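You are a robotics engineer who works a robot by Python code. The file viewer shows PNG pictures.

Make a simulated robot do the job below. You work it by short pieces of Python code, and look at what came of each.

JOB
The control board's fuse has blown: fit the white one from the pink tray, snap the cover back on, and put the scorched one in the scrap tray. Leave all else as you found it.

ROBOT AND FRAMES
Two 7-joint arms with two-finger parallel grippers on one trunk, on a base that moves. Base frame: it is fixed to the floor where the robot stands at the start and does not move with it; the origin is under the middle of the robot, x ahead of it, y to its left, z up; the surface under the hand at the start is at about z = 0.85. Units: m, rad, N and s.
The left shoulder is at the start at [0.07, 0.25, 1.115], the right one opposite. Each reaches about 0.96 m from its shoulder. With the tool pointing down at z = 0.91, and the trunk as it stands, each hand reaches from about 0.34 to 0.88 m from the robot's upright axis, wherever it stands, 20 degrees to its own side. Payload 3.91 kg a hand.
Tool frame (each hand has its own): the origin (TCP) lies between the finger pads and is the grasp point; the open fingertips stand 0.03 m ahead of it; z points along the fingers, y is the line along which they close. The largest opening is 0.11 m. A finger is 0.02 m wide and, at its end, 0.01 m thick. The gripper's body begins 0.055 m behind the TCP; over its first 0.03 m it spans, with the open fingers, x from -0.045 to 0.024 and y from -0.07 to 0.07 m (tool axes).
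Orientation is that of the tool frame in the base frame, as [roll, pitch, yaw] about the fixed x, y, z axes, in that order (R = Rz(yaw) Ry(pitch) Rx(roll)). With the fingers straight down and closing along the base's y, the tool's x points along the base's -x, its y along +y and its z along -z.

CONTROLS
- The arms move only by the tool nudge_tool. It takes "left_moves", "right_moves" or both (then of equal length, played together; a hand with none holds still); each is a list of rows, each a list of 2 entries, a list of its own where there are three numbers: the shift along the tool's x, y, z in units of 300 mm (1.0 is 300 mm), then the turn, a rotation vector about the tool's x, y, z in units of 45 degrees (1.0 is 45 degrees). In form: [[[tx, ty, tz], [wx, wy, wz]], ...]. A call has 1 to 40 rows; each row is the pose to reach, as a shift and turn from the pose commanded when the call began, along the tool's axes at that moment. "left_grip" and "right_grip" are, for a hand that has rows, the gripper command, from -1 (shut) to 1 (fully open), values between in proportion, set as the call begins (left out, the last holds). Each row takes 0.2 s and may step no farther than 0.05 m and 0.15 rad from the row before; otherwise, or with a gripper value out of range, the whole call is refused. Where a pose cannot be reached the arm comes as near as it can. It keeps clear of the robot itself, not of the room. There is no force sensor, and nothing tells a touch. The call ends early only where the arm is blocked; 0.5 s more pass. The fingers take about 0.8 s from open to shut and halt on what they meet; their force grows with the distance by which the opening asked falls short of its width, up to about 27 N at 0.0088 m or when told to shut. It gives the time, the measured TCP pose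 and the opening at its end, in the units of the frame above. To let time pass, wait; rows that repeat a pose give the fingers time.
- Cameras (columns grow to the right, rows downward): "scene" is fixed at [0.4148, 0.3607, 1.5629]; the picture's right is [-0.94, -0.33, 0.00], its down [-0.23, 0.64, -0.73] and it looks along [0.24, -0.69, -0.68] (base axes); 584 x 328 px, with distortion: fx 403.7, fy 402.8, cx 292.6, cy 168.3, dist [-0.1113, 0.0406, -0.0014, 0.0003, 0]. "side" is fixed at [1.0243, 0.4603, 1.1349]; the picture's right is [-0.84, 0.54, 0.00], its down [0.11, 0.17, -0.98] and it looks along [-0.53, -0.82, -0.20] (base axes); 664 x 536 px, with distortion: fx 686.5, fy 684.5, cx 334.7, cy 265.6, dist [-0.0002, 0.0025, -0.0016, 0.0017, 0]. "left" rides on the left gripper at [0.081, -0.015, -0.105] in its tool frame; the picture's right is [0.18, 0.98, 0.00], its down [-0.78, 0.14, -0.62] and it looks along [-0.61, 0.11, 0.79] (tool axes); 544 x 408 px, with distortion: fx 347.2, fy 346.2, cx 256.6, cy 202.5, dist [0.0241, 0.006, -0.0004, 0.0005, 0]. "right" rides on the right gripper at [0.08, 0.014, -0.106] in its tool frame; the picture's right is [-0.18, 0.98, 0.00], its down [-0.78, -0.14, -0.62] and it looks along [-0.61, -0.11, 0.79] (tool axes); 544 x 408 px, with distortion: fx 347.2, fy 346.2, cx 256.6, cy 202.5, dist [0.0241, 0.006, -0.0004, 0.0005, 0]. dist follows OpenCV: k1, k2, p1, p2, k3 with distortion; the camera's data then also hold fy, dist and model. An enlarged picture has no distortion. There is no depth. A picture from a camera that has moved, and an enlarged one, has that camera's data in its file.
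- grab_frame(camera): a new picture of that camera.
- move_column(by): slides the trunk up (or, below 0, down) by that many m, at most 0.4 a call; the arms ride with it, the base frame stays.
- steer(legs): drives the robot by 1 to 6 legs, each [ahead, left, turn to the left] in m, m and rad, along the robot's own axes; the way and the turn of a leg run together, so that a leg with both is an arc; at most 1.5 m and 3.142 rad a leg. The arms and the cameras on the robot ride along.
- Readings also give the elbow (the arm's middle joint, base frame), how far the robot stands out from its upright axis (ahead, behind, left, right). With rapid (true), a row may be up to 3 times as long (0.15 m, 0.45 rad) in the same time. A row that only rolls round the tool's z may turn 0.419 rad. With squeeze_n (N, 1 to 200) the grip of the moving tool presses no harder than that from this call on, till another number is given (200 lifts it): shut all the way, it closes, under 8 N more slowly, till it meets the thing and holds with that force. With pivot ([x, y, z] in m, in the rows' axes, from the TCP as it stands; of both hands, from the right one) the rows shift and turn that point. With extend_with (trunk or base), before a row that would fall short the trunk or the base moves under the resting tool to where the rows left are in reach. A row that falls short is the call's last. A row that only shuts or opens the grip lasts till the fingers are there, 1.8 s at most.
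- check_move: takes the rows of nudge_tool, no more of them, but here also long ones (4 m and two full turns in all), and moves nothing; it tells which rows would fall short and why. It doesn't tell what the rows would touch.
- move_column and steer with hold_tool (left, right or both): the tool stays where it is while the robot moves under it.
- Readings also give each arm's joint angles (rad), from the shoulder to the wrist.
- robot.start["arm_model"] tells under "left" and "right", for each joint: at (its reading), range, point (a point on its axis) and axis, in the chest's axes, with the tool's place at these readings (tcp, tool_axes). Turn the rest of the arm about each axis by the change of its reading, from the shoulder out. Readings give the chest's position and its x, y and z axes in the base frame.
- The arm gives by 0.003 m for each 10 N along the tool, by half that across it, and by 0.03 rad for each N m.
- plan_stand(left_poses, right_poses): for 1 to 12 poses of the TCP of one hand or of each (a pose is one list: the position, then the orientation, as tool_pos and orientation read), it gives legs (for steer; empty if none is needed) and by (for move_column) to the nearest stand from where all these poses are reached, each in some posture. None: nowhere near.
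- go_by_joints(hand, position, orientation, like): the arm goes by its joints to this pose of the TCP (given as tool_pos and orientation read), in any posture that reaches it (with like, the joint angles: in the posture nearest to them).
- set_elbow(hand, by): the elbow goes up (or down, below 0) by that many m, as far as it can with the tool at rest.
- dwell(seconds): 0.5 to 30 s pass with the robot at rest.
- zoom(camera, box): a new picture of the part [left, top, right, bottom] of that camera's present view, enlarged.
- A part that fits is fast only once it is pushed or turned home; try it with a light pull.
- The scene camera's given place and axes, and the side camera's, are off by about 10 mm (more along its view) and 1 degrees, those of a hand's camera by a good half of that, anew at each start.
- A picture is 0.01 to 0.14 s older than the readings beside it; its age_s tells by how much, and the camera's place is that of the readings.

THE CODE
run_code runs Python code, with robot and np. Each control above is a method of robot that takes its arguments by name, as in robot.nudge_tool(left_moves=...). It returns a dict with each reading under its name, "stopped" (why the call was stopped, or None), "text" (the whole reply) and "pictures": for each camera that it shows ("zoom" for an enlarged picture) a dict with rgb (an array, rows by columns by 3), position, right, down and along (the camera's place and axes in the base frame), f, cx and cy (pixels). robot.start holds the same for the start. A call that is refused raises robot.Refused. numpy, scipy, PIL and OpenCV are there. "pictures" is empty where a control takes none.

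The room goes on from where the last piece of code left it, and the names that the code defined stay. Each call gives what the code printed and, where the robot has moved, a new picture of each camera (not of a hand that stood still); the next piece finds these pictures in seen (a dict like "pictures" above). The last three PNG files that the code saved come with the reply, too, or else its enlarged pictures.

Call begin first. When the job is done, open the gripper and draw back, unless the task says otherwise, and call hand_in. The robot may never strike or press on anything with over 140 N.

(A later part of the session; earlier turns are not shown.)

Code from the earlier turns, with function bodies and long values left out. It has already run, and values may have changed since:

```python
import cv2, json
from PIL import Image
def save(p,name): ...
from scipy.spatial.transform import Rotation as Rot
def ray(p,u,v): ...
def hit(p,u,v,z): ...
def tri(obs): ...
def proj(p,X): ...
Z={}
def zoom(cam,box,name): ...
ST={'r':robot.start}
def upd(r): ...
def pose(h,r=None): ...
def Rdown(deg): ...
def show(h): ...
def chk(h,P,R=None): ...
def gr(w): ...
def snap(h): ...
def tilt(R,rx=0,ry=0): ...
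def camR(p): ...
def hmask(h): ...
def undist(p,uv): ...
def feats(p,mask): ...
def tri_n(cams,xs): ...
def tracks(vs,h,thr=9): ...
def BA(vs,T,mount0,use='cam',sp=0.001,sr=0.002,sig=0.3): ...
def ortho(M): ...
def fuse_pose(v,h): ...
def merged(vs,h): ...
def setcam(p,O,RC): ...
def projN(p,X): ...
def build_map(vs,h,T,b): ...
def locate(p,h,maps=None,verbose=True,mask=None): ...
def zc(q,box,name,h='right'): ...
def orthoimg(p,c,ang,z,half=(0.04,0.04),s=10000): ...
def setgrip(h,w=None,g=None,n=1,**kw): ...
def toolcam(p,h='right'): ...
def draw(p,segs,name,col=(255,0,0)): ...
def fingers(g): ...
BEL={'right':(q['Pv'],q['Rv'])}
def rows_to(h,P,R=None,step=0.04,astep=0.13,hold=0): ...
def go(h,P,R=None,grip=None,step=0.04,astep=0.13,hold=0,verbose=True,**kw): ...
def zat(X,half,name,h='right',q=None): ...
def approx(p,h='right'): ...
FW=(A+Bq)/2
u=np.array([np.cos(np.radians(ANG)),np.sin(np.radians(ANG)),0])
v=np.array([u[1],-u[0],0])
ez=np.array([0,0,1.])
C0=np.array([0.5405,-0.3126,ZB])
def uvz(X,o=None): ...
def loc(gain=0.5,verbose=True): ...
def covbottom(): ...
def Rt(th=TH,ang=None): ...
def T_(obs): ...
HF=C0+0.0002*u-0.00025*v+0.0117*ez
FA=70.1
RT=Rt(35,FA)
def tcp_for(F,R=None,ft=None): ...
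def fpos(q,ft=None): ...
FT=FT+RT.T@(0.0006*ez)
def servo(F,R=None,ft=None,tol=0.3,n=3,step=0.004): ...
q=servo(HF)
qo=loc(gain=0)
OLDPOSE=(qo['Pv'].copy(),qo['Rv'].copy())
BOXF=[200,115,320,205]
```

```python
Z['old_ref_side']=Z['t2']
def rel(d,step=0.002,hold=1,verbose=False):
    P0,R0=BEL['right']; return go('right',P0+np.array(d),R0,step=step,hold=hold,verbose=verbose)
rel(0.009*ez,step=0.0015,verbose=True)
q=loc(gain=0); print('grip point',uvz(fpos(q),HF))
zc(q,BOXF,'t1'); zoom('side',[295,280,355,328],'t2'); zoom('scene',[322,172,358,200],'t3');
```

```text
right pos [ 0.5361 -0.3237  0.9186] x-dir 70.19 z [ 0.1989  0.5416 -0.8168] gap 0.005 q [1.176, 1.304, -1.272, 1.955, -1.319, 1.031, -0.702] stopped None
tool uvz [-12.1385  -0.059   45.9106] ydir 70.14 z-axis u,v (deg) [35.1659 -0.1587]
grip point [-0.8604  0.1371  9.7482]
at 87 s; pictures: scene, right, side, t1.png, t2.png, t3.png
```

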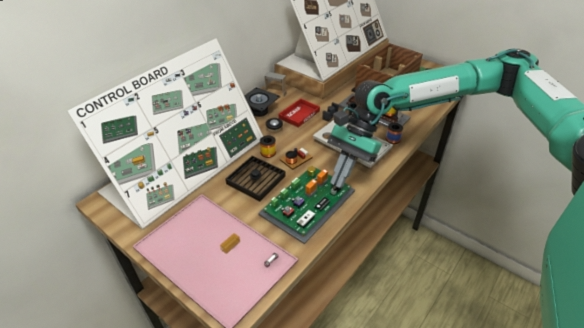

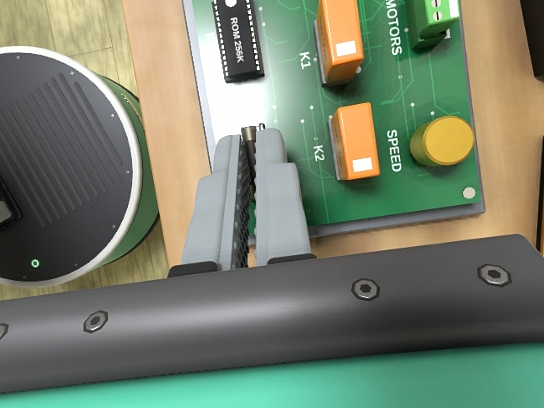

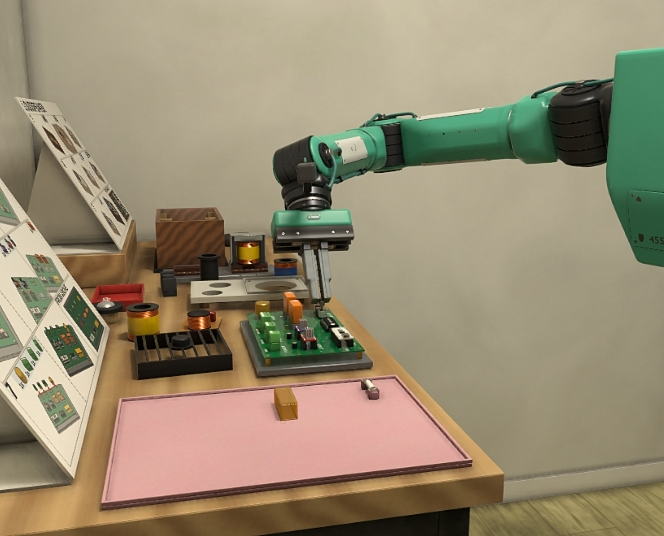

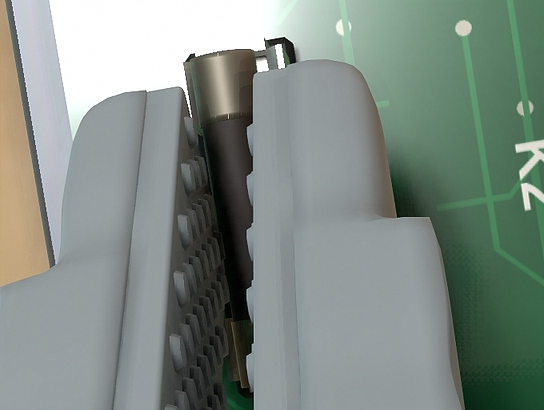

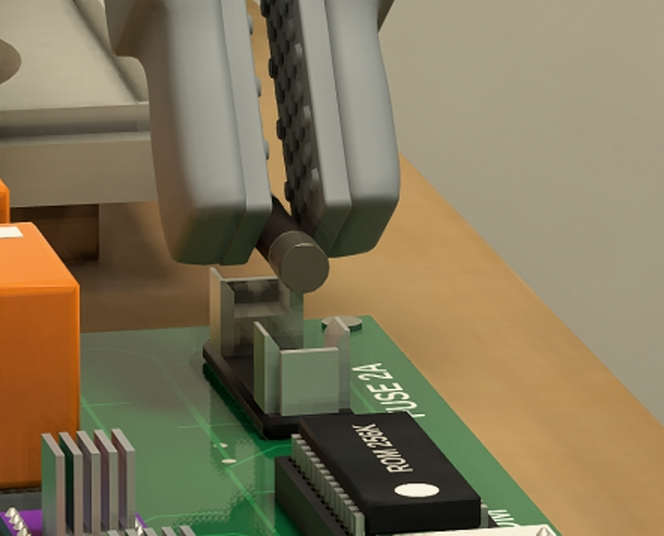

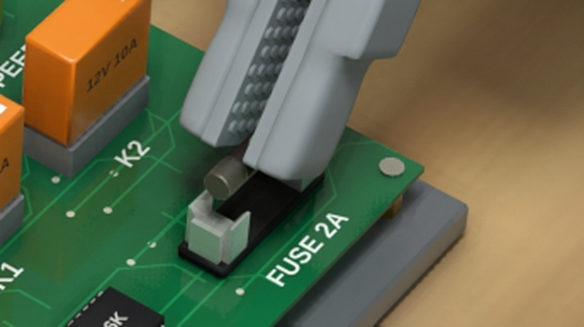

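```python
Z['old_held']=Z['t1']
rel(0.07*ez,step=0.02,hold=0)
OP=FW+0.045*v+0.06*u; OP[2]=0.8605
go('right',tcp_for(OP+0.10*ez),RT)
go('right',tcp_for(OP+0.008*ez),RT,step=0.025,hold=1)
q=loc(gain=0); print(fpos(q))
uv=proj(robot.start['pictures']['side'],OP); BOXO=[uv[0]-40,uv[1]-45,uv[0]+40,uv[1]+20]
zc(q,BOXF,'t1'); zoom('side',BOXO,'t2');
```

```text
right pos [ 0.6773 -0.0517  0.987 ] x-dir 70.30 z [ 0.1992  0.5398 -0.8179] gap 0.005 q [1.428, 0.567, -1.33, 1.571, -1.545, 1.136, -0.269] stopped None
right pos [ 0.6769 -0.0545  0.8932] x-dir 70.30 z [ 0.1964  0.5408 -0.8179] gap 0.005 q [1.302, 0.565, -1.386, 1.545, -1.621, 1.009, -0.321] stopped None
too few 0
tool uvz [289.2088  38.9832  21.4315] ydir 70.22 z-axis u,v (deg) [35.0872 -0.0928]
[ 0.6807 -0.0438  0.8699]
at 92 s; pictures: scene, right, side, t1.png, t2.png
```

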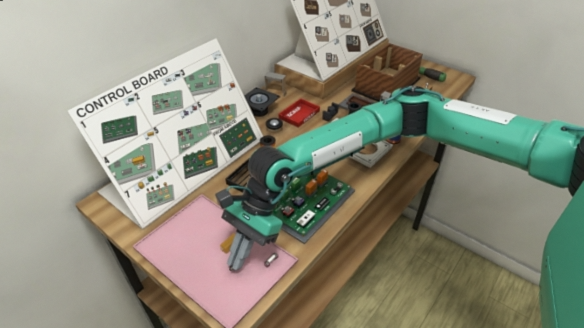

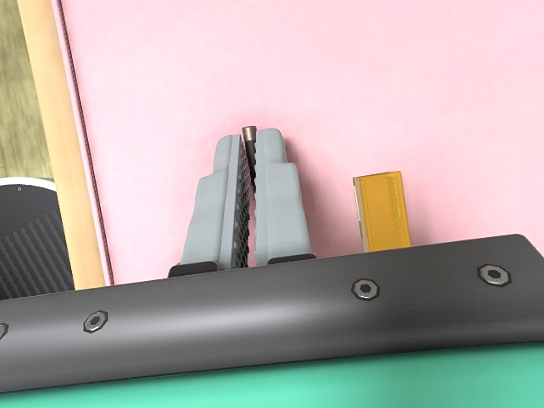

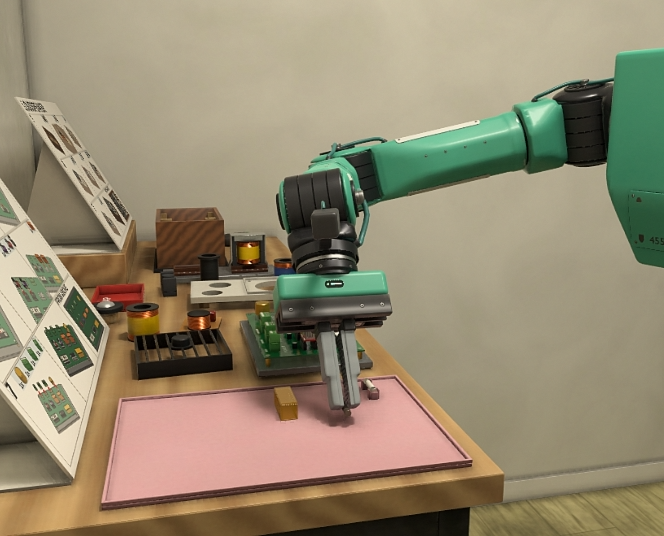

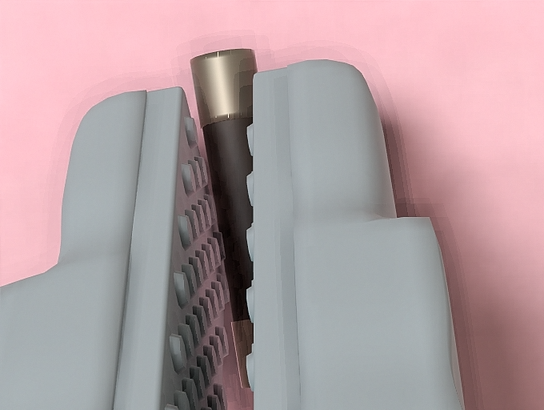

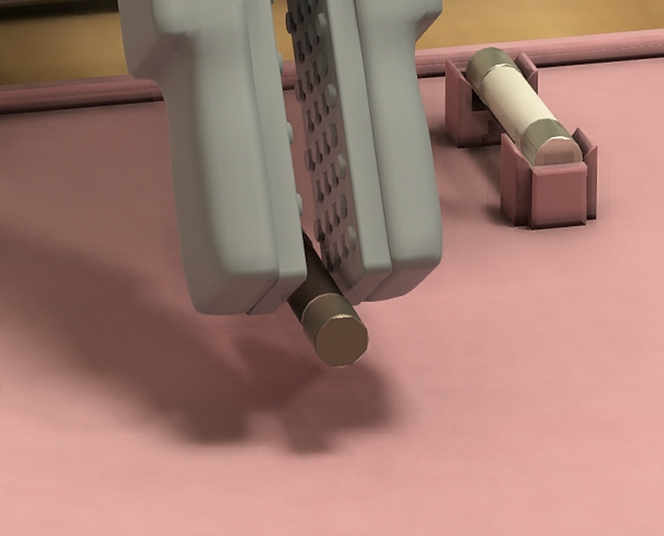

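```python
tm=Z['t2']['rgb'][235:300,200:385].copy()
def track(box,tm,cam='side'):
    p=robot.zoom(camera=cam,box=[int(x) for x in box])['pictures']['zoom']
    m=cv2.matchTemplate(p['rgb'],tm,cv2.TM_CCOEFF_NORMED); _,s,_,l=cv2.minMaxLoc(m); return l,s,p
l0,s,p=track(BOXO,tm); print(l0)
rel(-0.006*ez); l,s,p=track(BOXO,tm); print(l,s); last=l[1]
for k in range(7):
    rel(-0.001*ez); l,s,p=track(BOXO,tm); print(k,l,s,pose('right')[0])
    if l[1]-last<3: break
    last=l[1]
save(p,'t2.png'); print(BEL['right'][0]+RT@FT)
```

```text
(200, 235)
(192, 284) 0.9926298260688782
0 (193, 294) 0.9860116839408875 [ 0.6789 -0.0535  0.8871]
1 (187, 301) 0.9810289144515991 [ 0.6794 -0.054   0.8849]
2 (187, 311) 0.9715695977210999 [ 0.6796 -0.0549  0.8845]
3 (187, 313) 0.9753891825675964 [ 0.6796 -0.0548  0.8842]
[ 0.6829 -0.0436  0.8585]
at 96 s; pictures: scene, right, side, t2.png
```

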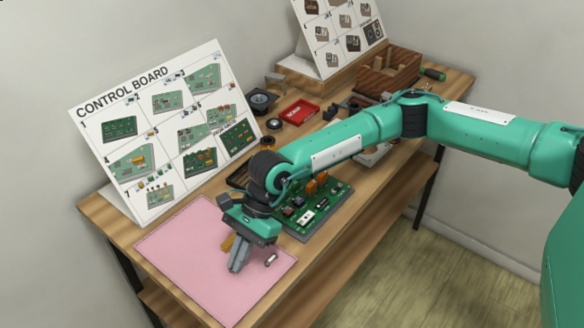

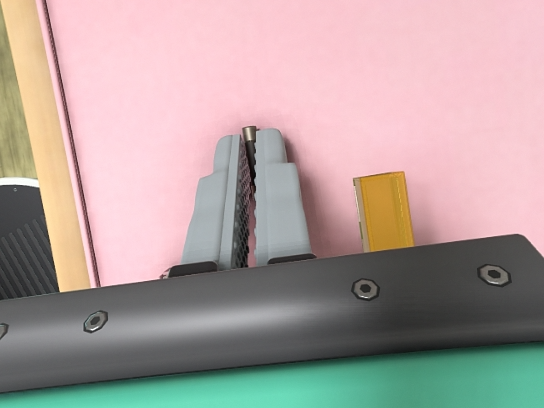

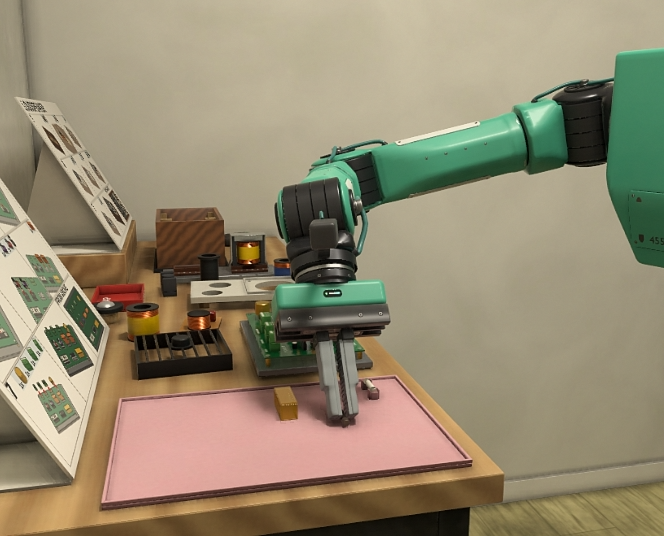

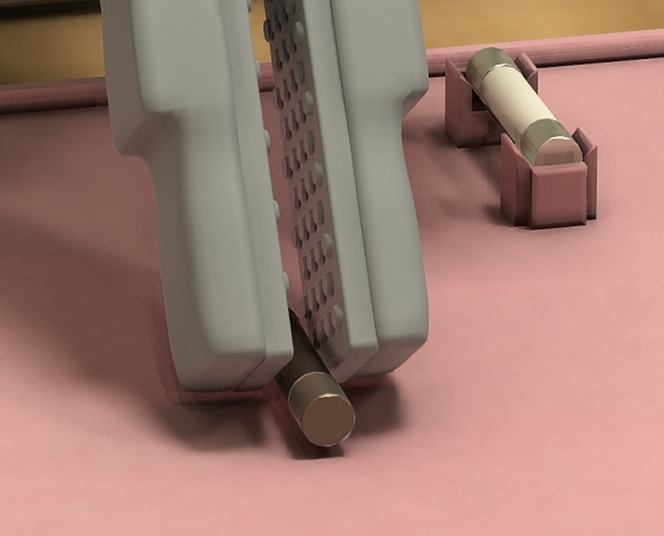

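```python
rel(0.001*ez); OLDLAY=BEL['right']
setgrip('right',0.0088); robot.dwell(seconds=1.0)
q=loc(gain=0); zc(q,BOXF,'t1')
setgrip('right',0.016); robot.dwell(seconds=1.0)
rel(0.02*ez,step=0.005); robot.dwell(seconds=1.0)
zoom('side',BOXO,'t2')
rel(0.03*ez,step=0.02)
go('right',tcp_for(FW+0.035*ez),RT,grip=gr(0.018),step=0.02,hold=2)
q=loc(gain=0); print(fpos(q)-FW); zc(q,BOXF,'t3');
```

```text
right pos [ 0.6794 -0.0543  0.8848] x-dir 70.30 z [ 0.1958  0.5392 -0.8191] gap 0.0118 q [1.29, 0.562, -1.389, 1.532, -1.625, 1.002, -0.332] stopped None
too few 0
tool uvz [289.7959  40.9941  11.9933] ydir 70.25 z-axis u,v (deg) [34.9791 -0.1333]
right pos [ 0.6788 -0.0558  0.8851] x-dir 70.42 z [ 0.2015  0.5407 -0.8167] gap 0.0162 q [1.29, 0.564, -1.389, 1.538, -1.63, 0.997, -0.332] stopped None
right pos [ 0.6157 -0.0962  0.9254] x-dir 70.42 z [ 0.2024  0.5403 -0.8167] gap 0.0184 q [1.326, 0.745, -1.381, 1.806, -1.625, 1.03, -0.216] stopped None
too few 1
tool uvz [229.2818  -4.4641  52.4082] ydir 70.15 z-axis u,v (deg) [35.1804  0.1518]
[-0.0007 -0.0007  0.0361]
at 104 s; pictures: scene, right, side, t1.png, t2.png, t3.png
```

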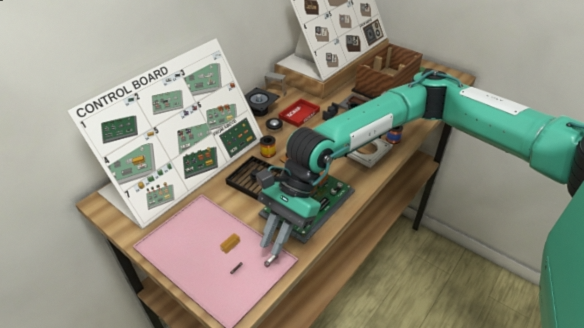

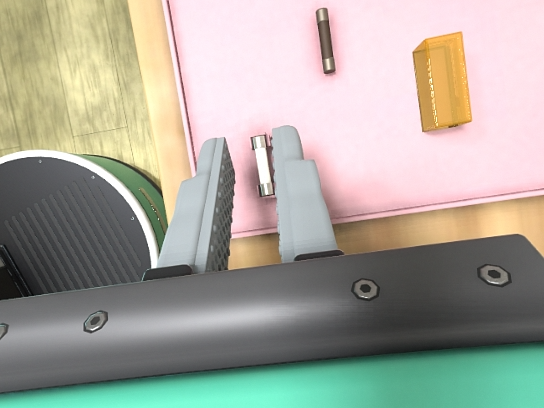

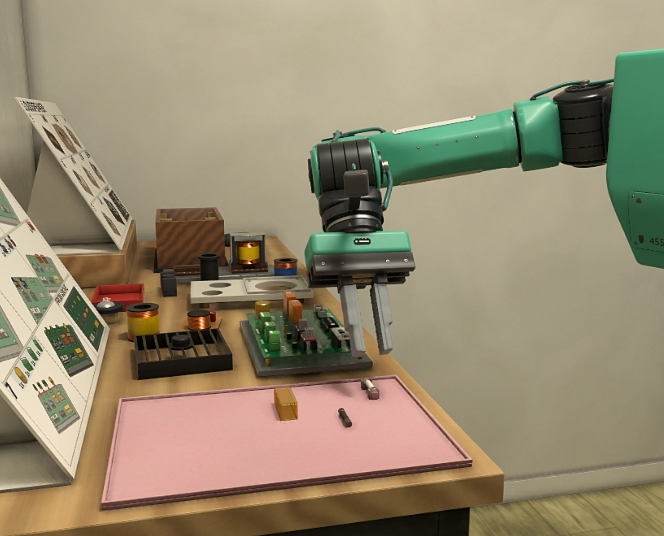

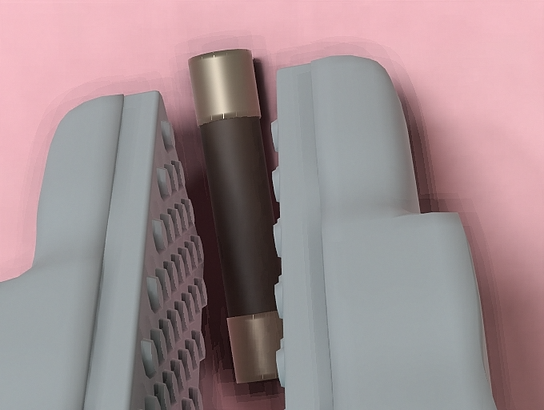

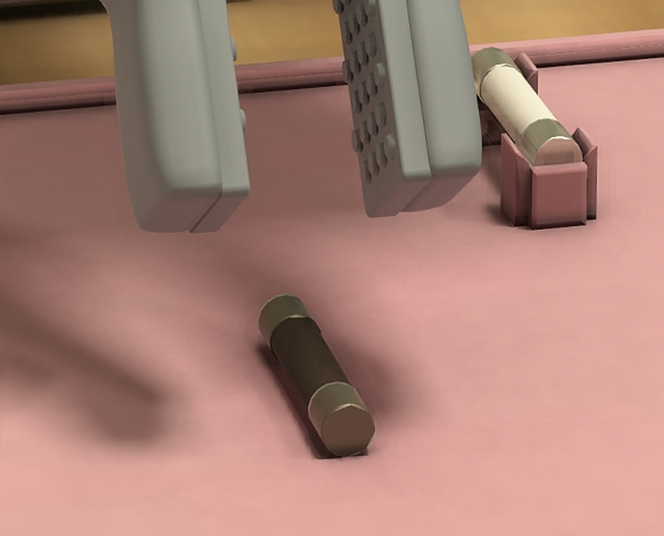

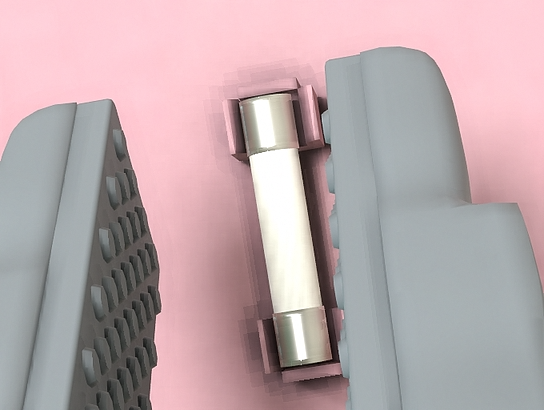

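```python
print(uvz(hit(Z['t3'],(275+300)/2,(150+312)/2,0.864),FW))
rel(-0.025*ez,step=0.008)
q=loc(gain=0); print(uvz(fpos(q),FW))
uv=proj(robot.start['pictures']['side'],FW); BOXW=[uv[0]-30,uv[1]-30,uv[0]+30,uv[1]+18]
p=zc(q,BOXF,'t1'); zoom('side',BOXW,'t2'); zoom('scene',[252,244,288,272],'t3')
def fuse_model(F,ax,r=0.0032):
    ax=np.array(ax)/np.linalg.norm(ax); a=np.cross(ax,ez); a/=np.linalg.norm(a); b_=np.cross(a,ax)
    t=np.linspace(0,2*np.pi,25)
    return [[F+s*ax+r*(np.cos(k)*a+np.sin(k)*b_) for k in t] for s in (-0.016,-0.0095,0.0095,0.016)]
im1=draw(p,fuse_model(FW,RT@np.array([np.cos(np.radians(35)),0,np.sin(np.radians(35))])),None)
im2=draw(Z['old_ref'],fuse_model(HF,RT@np.array([np.cos(np.radians(35)),0,np.sin(np.radians(35))])),None)
Image.fromarray(np.hstack([im1,im2])).save('t1.png')
```

```text
[-0.7596  0.4802 -0.7958]
too few 1
tool uvz [229.4121  -4.1866  27.4576] ydir 70.17 z-axis u,v (deg) [35.1492  0.1173]
[-0.7431 -0.1369 11.1334]
at 105 s; pictures: scene, right, side, t2.png, t3.png, t1.png
```

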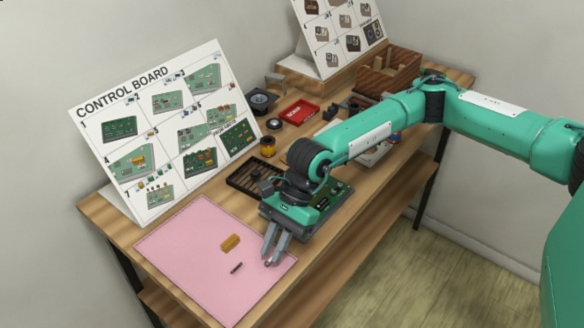

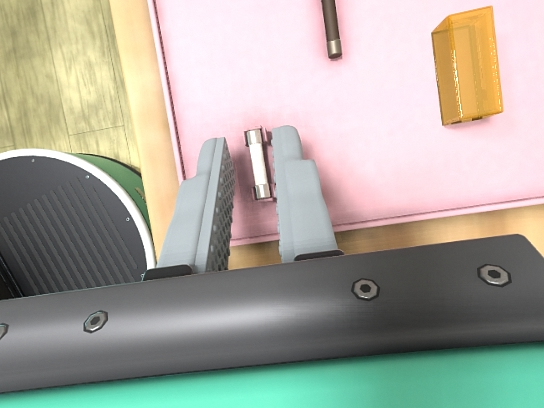

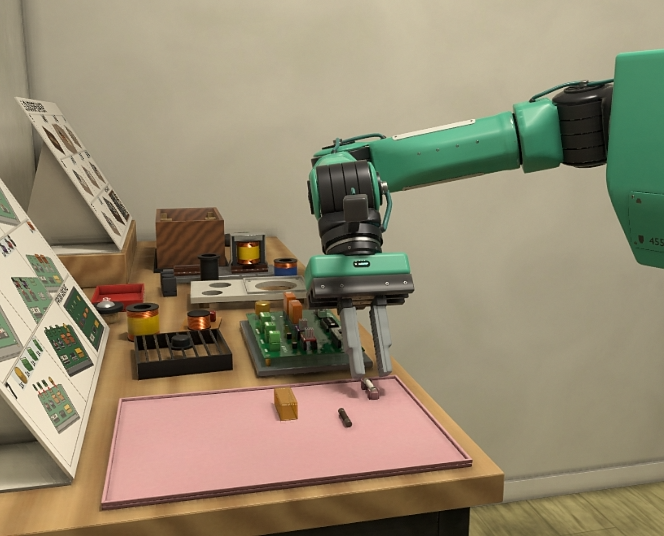

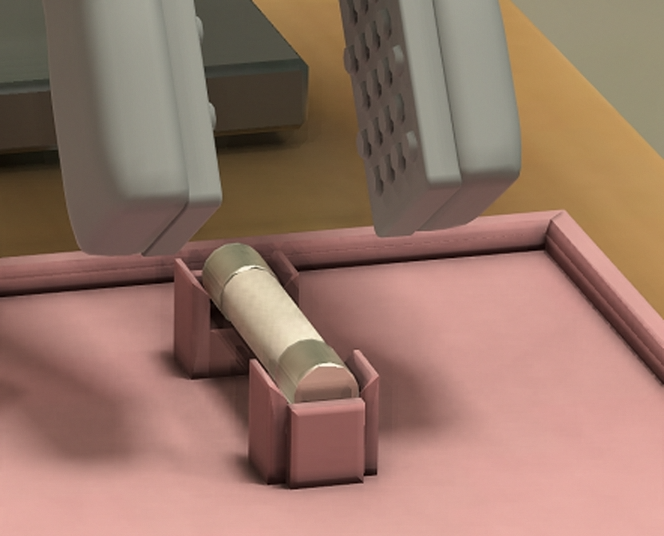

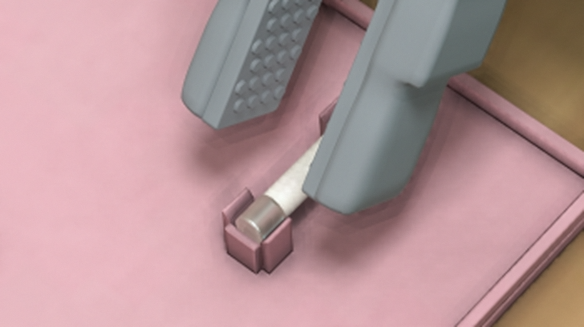

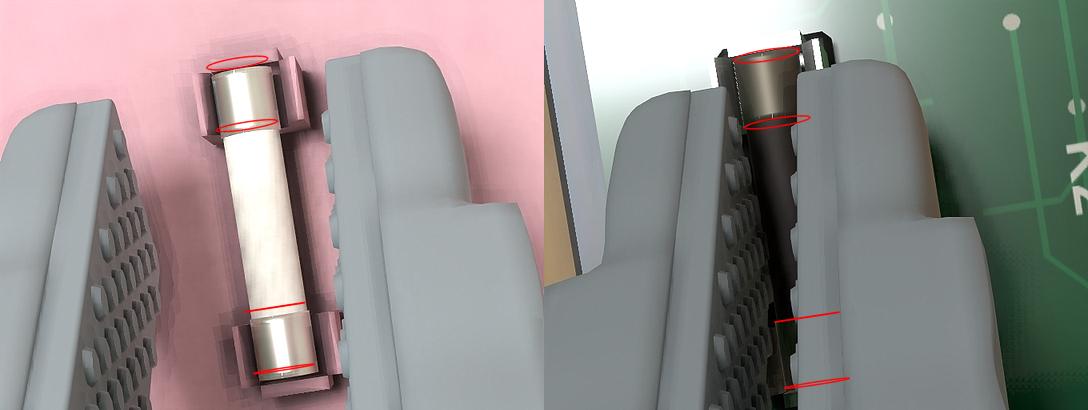

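```python
rel(-0.012*ez+0.0006*v,step=0.003)
q=loc(gain=0); print(uvz(fpos(q),FW))
p=zc(q,BOXF,'t1'); zoom('side',BOXW,'t2'); zoom('scene',[252,244,288,272],'t3')
AXT=np.array([np.cos(np.radians(35)),0,np.sin(np.radians(35))])
draw(p,fuse_model(fpos(q),q['Rv']@AXT),'t1');
```

```text
too few 0
tool uvz [229.3537  -4.1912  14.3707] ydir 70.22 z-axis u,v (deg) [35.1144  0.051 ]
[-0.8163 -0.1708 -1.9605]
at 107 s; pictures: scene, right, side, t2.png, t3.png, t1.png
```

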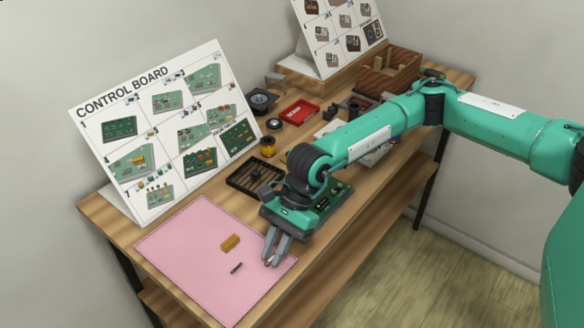

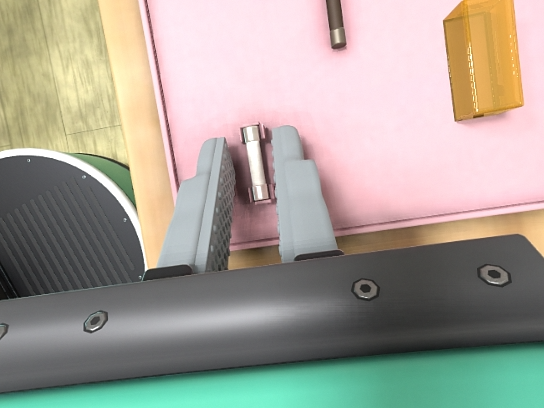

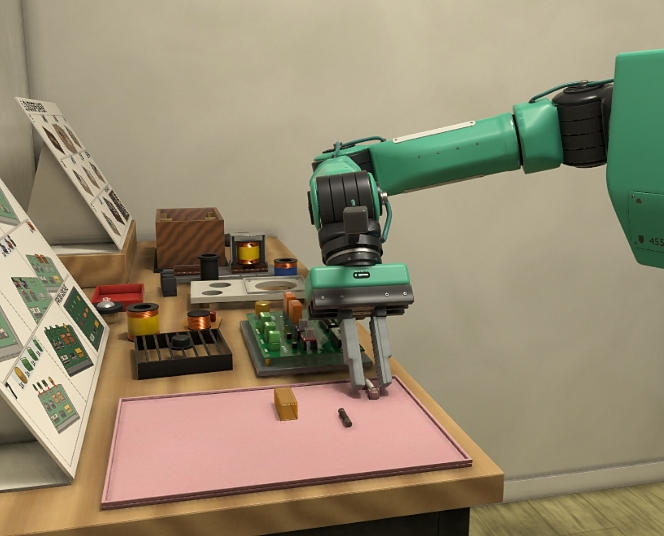

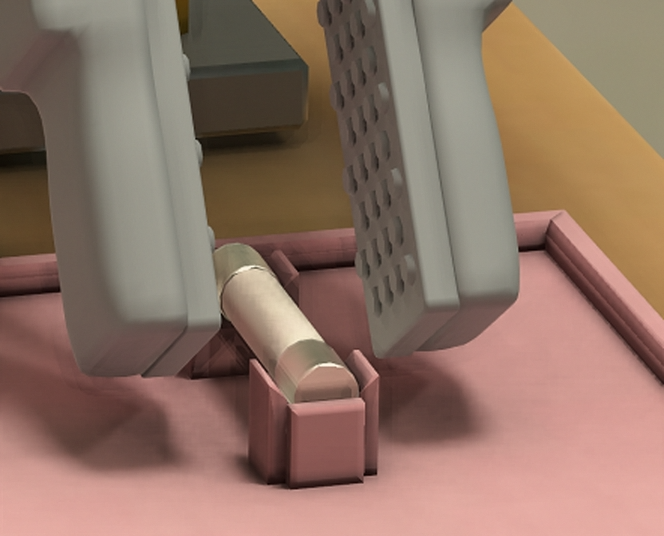

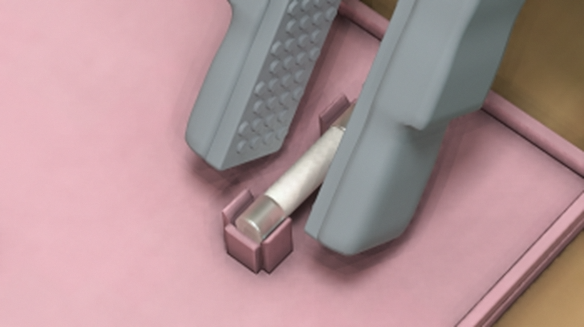

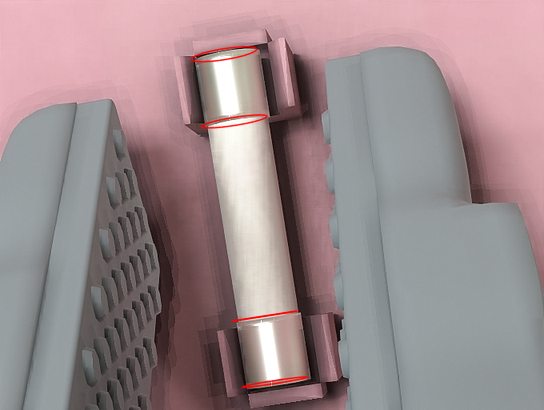

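```python
setgrip('right',g=-1,squeeze_n=22); robot.dwell(seconds=0.5)
q=loc(gain=0,verbose=False); p0=zc(q,BOXF,'t0')
rel(0.010*ez,step=0.0015,verbose=True)
q=loc(gain=0,verbose=False); p=zc(q,BOXF,'new_held'); zoom('side',BOXW,'t2')
Image.fromarray(np.hstack([p0['rgb'],p['rgb'],Z['old_held']['rgb']])).save('t1.png')
```

```text
right pos [ 0.6162 -0.0959  0.8873] x-dir 70.47 z [ 0.1982  0.5392 -0.8185] gap 0.0052 q [1.272, 0.738, -1.401, 1.785, -1.663, 0.984, -0.239] stopped None
too few 0
right pos [ 0.6167 -0.0955  0.8968] x-dir 70.47 z [ 0.1982  0.5392 -0.8185] gap 0.0052 q [1.285, 0.74, -1.393, 1.791, -1.653, 0.998, -0.234] stopped None
too few 0
at 110 s; pictures: scene, right, side, new_held.png, t2.png, t1.png
```

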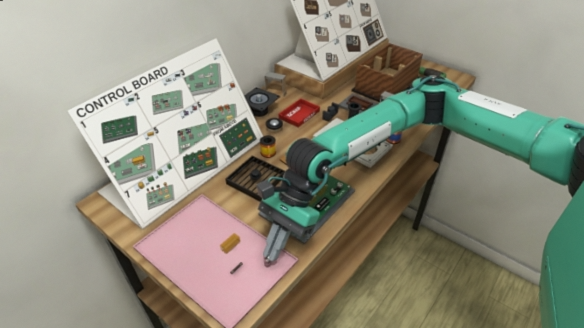

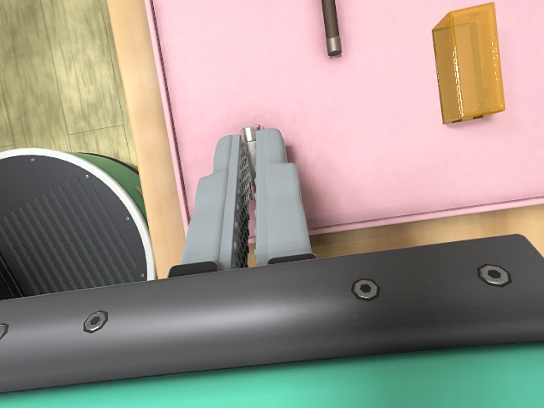

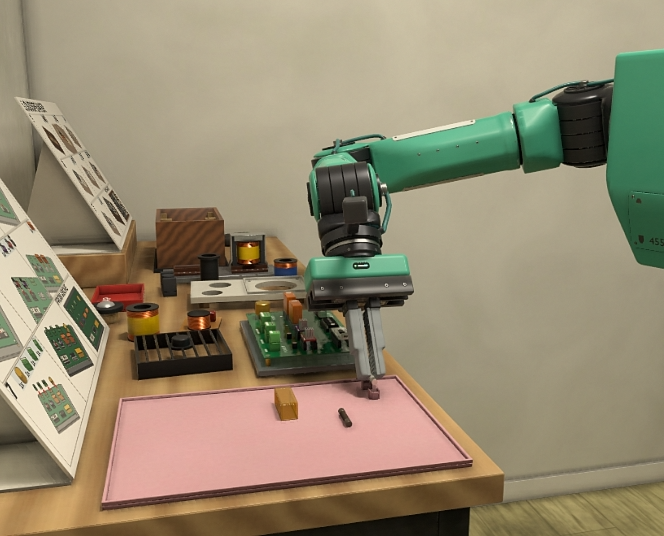

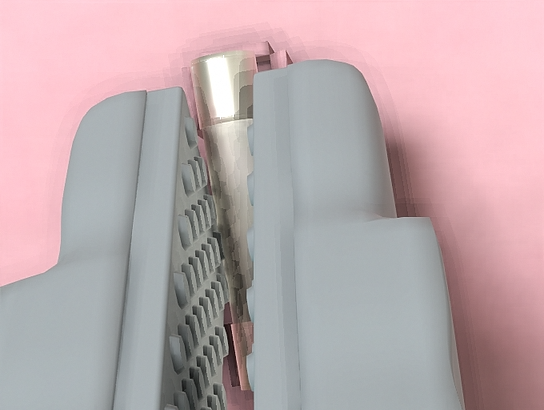

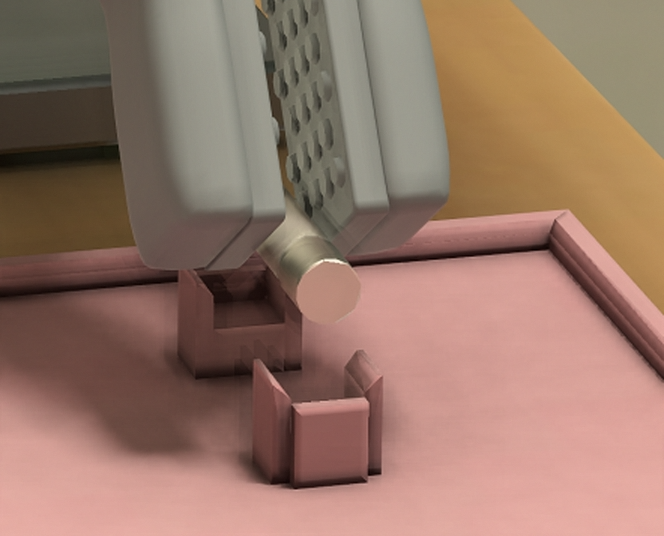

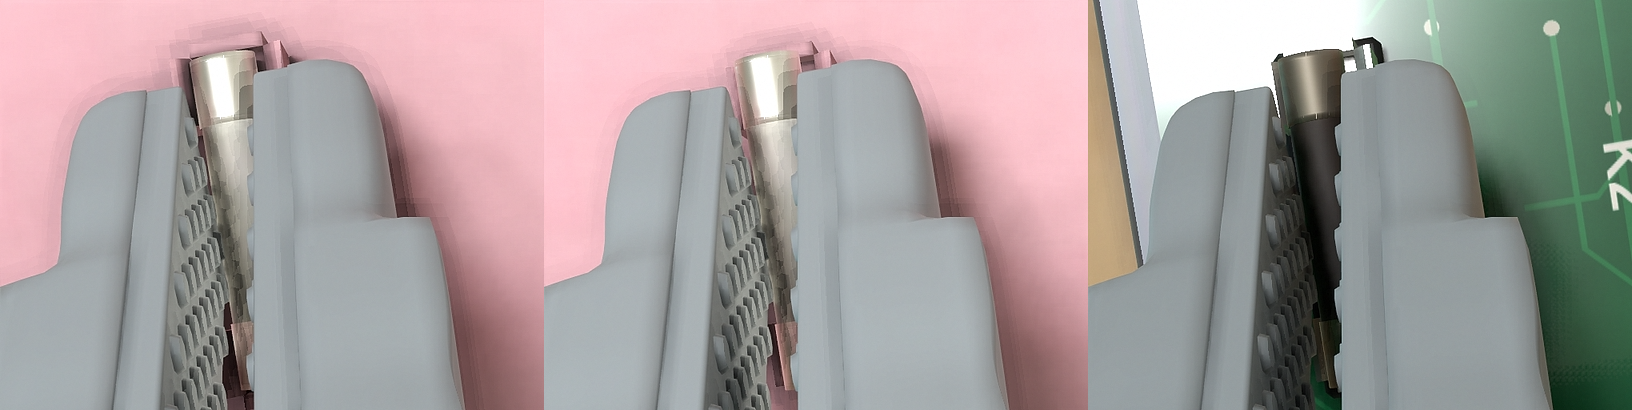

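```python
rel(0.09*ez,step=0.025,hold=0)
RO=OLDPOSE[1]; SEAT=OLDPOSE[0]+RO@FT+0.00015*u
go('right',tcp_for(SEAT+0.085*ez),RT)
go('right',tcp_for(SEAT+0.025*ez),RT,step=0.02,hold=1)
q=loc(gain=0.8); print(uvz(fpos(q),SEAT))
go('right',tcp_for(SEAT+0.008*ez),RT,step=0.006,hold=1)
q=servo(SEAT+0.0065*ez,n=4,tol=0.3)
zc(q,BOXF,'t1'); zoom('side',[295,280,355,328],'t2'); zoom('scene',[322,172,358,200],'t3');
```

```text
right pos [ 0.5365 -0.3241  0.9937] x-dir 70.47 z [ 0.1982  0.5392 -0.8185] gap 0.0052 q [1.295, 1.307, -1.208, 1.969, -1.257, 1.175, -0.63] stopped None
right pos [ 0.5358 -0.3238  0.9329] x-dir 70.24 z [ 0.1982  0.5384 -0.8191] gap 0.0052 q [1.19, 1.307, -1.25, 1.963, -1.312, 1.061, -0.682] stopped None
tool uvz [-11.6117  -1.0526  61.6376] ydir 70.12 z-axis u,v (deg) [34.9188 -0.1247]
[-0.6654 -0.973  25.4843]
right pos [ 0.5377 -0.3222  0.9162] x-dir 70.30 z [ 0.1982  0.5401 -0.8179] gap 0.0052 q [1.162, 1.299, -1.26, 1.955, -1.328, 1.031, -0.696] stopped None
  err uvz [0.275  0.2403 1.7784] rot [-0.0353  0.0335  0.0497]
  err uvz [-0.334   0.3448 -0.5877] rot [-0.0552 -0.1624  0.0563]
  err uvz [ 0.1157 -0.4217  0.7499] rot [-0.1168 -0.1189 -0.0102]
  err uvz [-0.4083 -0.2471 -0.3192] rot [ 0.0307 -0.0327  0.046 ]
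  err uvz [ 0.3125  0.1172 -0.3706] rot [ 0.1892 -0.0023  0.0723]
at 118 s; pictures: scene, right, side, t1.png, t2.png, t3.png
```

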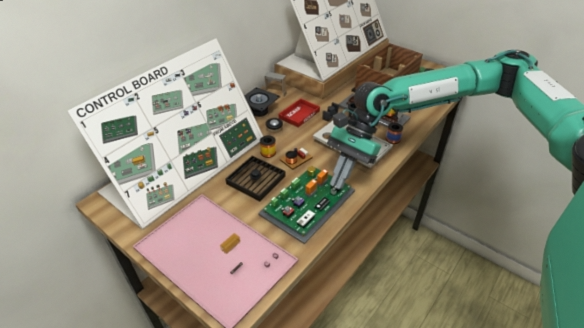

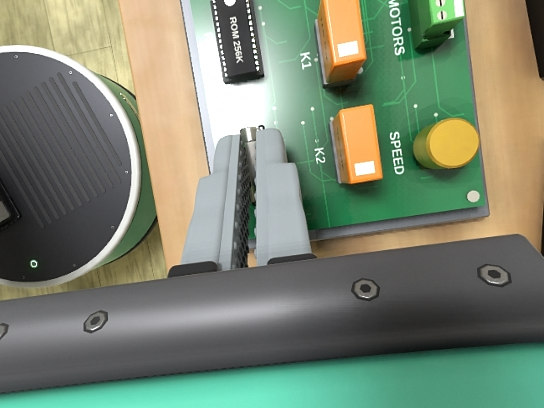

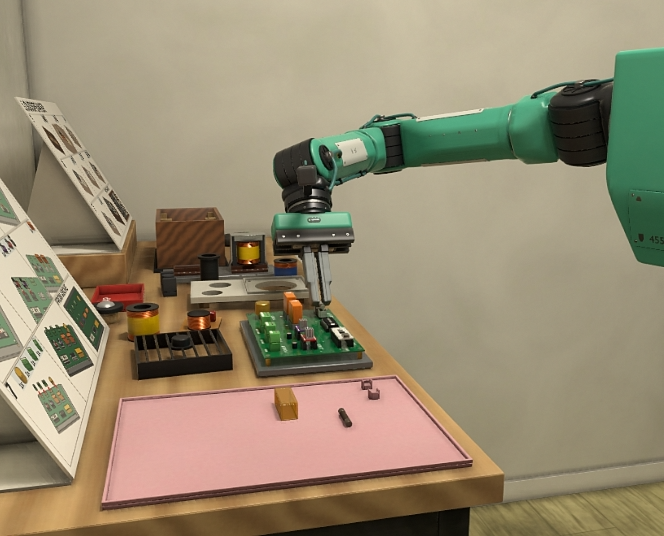

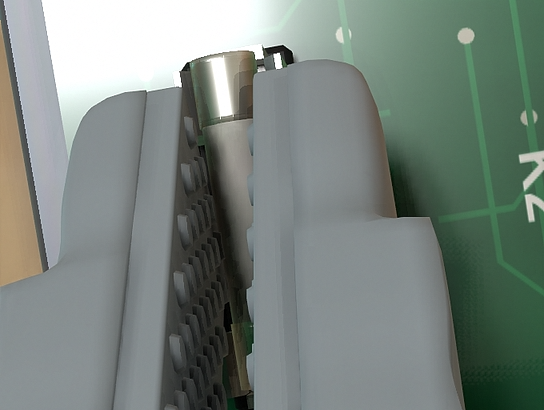

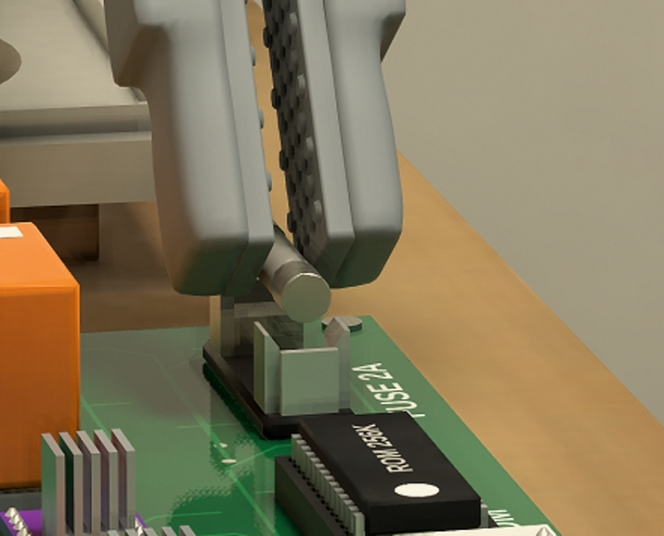

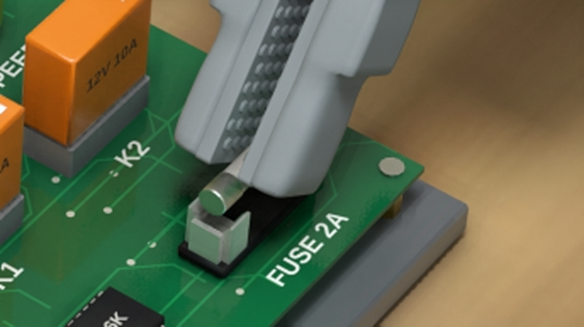

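```python
def descend(S,ft,zs,g=0.6,maxlag=1.3):
    q=loc(gain=0,verbose=False); e=uvz(fpos(q,ft),S); zc_=e[2]
    for zt in zs:
        d=-g*(e[0]*u+e[1]*v)/1000+(zt-zc_)/1000*ez; zc_=zt
        r=rel(d,step=0.002)
        q=loc(gain=0,verbose=False); e=uvz(fpos(q,ft),S); print('want %.1f'%zt,'got',e,'gap',ST['r']['right_finger_gap'])
        if e[2]-zt>maxlag or r['stopped']: break
    return q
q=descend(SEAT,FT,[5,4,3,2,1.2])
zc(q,BOXF,'t1'); zoom('side',[295,280,355,328],'t2'); zoom('scene',[322,172,358,200],'t3');
```

```text
want 5.0 got [-0.1022  0.4183  5.3174] gap 0.0052
want 4.0 got [ 0.0493 -0.0993  4.124 ] gap 0.0052
want 3.0 got [ 0.1551 -0.452   2.8762] gap 0.0052
want 2.0 got [0.2452 0.5732 1.6292] gap 0.0052
want 1.2 got [0.2827 0.4928 2.01  ] gap 0.0052
at 121 s; pictures: scene, right, side, t1.png, t2.png, t3.png
```

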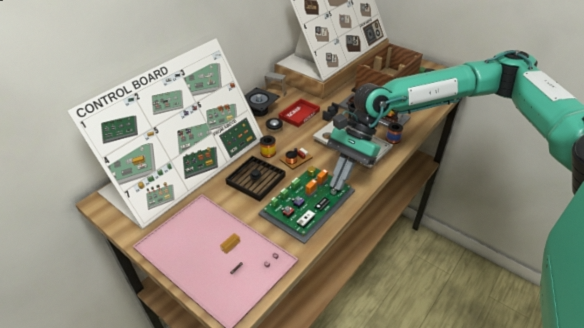

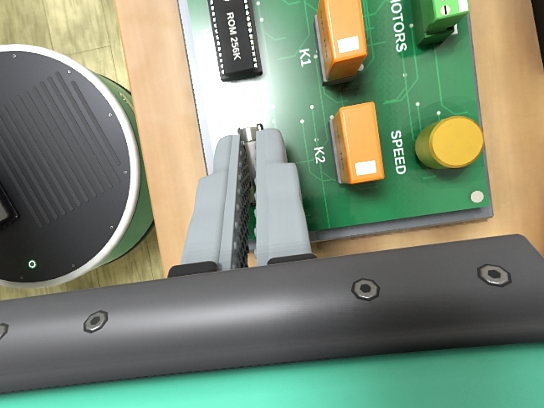

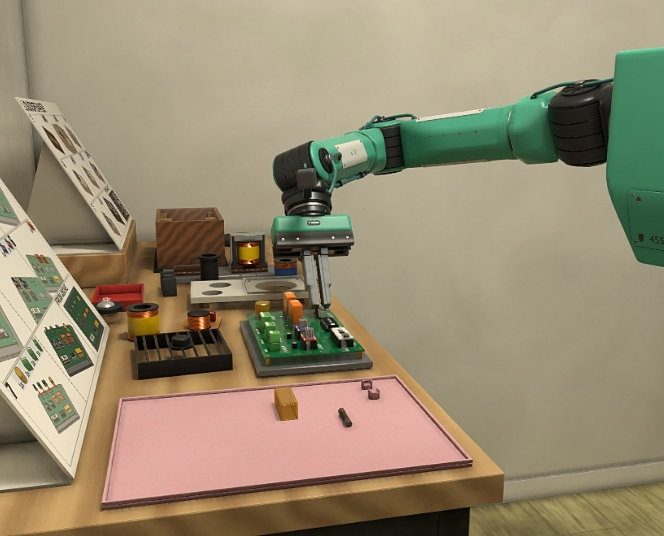

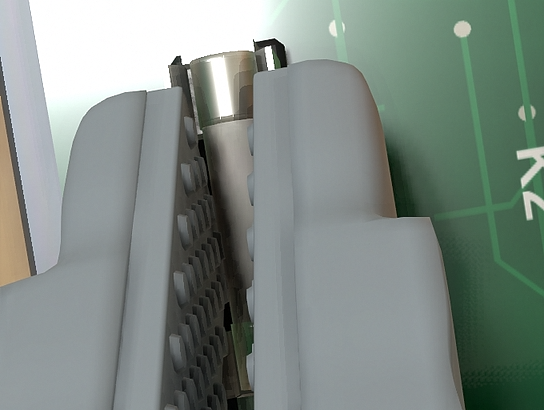

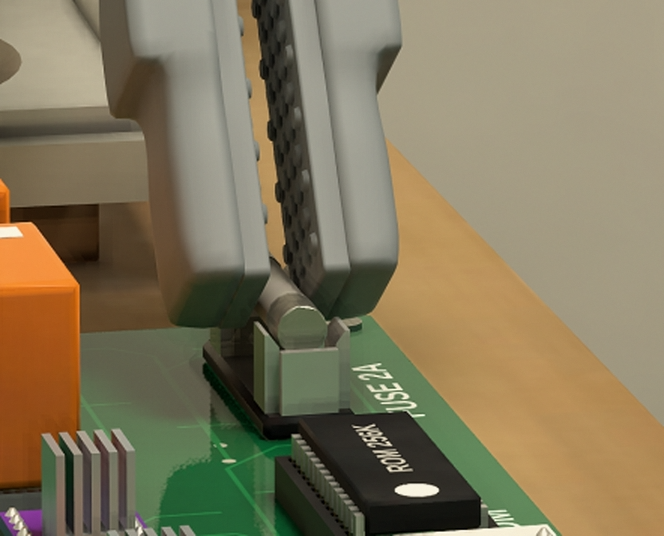

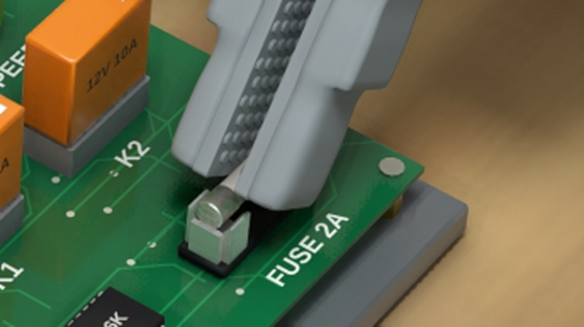

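```python
def press(S,ft,n,dz=0.001,g=0.4,stop=0.25):
    q=loc(gain=0,verbose=False); e=uvz(fpos(q,ft),S); tot=0
    for k in range(n):
        r=rel(-g*(e[0]*u+e[1]*v)/1000-dz*ez); tot+=dz
        q=loc(gain=0,verbose=False); e=uvz(fpos(q,ft),S); print('cmd -%.1f'%(tot*1000),'got',e,'gap',ST['r']['right_finger_gap'],'read',pose('right')[0])
        if e[2]<stop or r['stopped']: break
    return q
q=press(SEAT,FT,4)
zc(q,BOXF,'t1'); zoom('side',[295,280,355,328],'t2'); zoom('scene',[322,172,358,200],'t3');
```

```text
cmd -1.0 got [0.4493 0.1006 0.8048] gap 0.0052 read [ 0.5367 -0.3232  0.9098]
cmd -2.0 got [-0.1041  0.2721 -0.0989] gap 0.0052 read [ 0.5374 -0.3235  0.9081]
at 122 s; pictures: scene, side, t1.png, t2.png, t3.png
```

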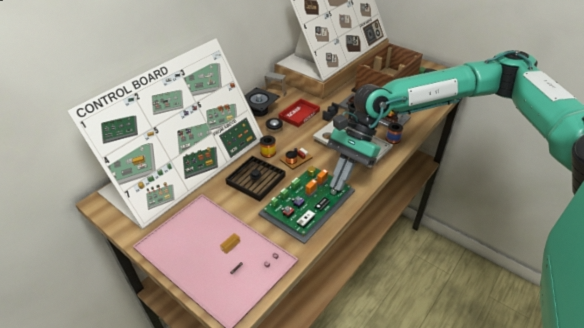

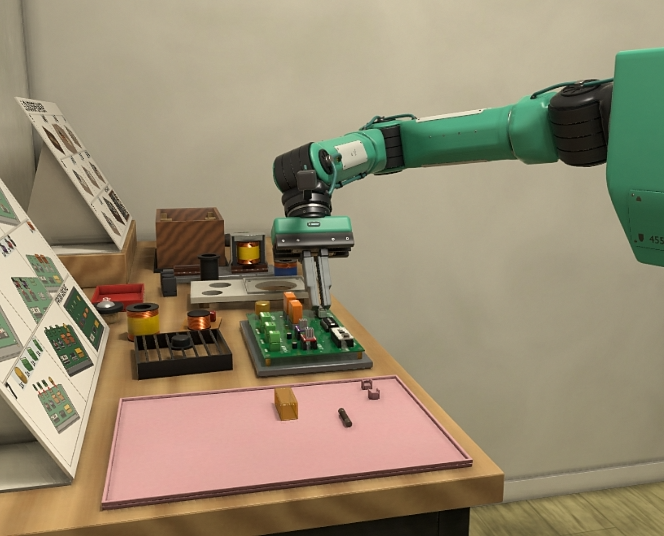

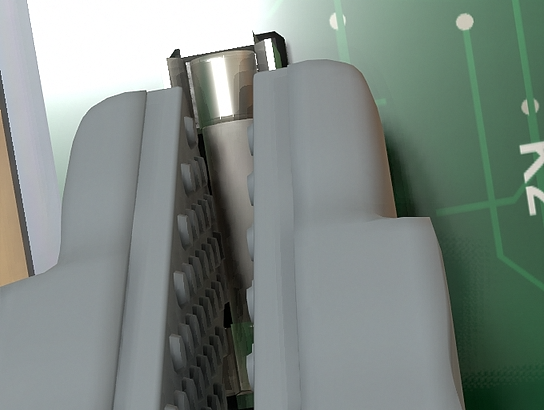

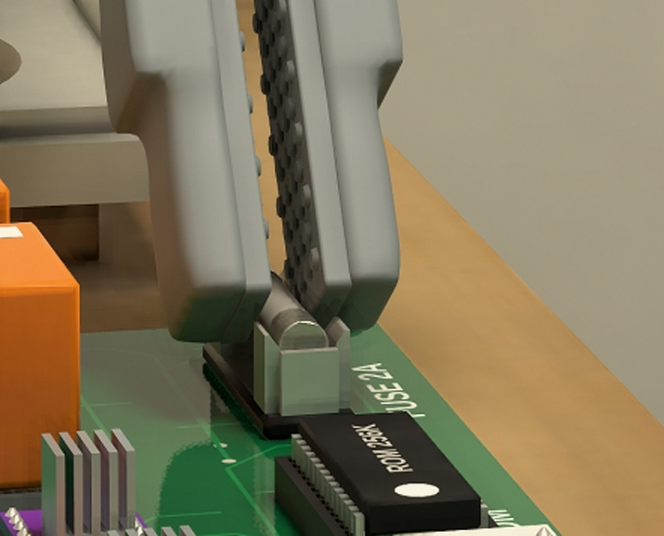

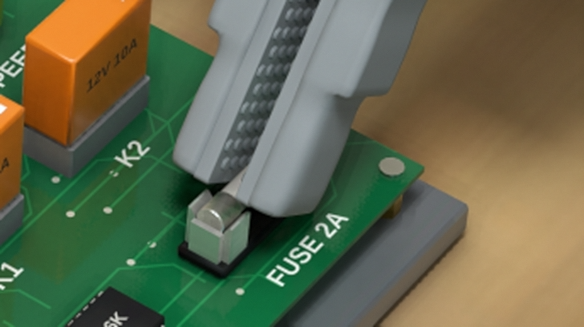

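```python
BSEAT=BEL['right']
q=press(SEAT,FT,4,g=0.0,stop=-1.6)
zc(q,BOXF,'t1'); zoom('side',[295,280,355,328],'t2'); zoom('scene',[322,172,358,200],'t3');
```

```text
cmd -1.0 got [ 0.1408 -0.0081  0.1455] gap 0.0052 read [ 0.5371 -0.3233  0.9083]
cmd -2.0 got [ 0.0734 -0.0637  0.2243] gap 0.0052 read [ 0.5371 -0.3233  0.9083]
cmd -3.0 got [-0.0098 -0.0054  0.1043] gap 0.0052 read [ 0.5371 -0.3234  0.9083]
cmd -4.0 got [ 0.0416 -0.0212  0.2616] gap 0.0052 read [ 0.537  -0.3234  0.9083]
at 124 s; pictures: scene, side, t1.png, t2.png, t3.png
```

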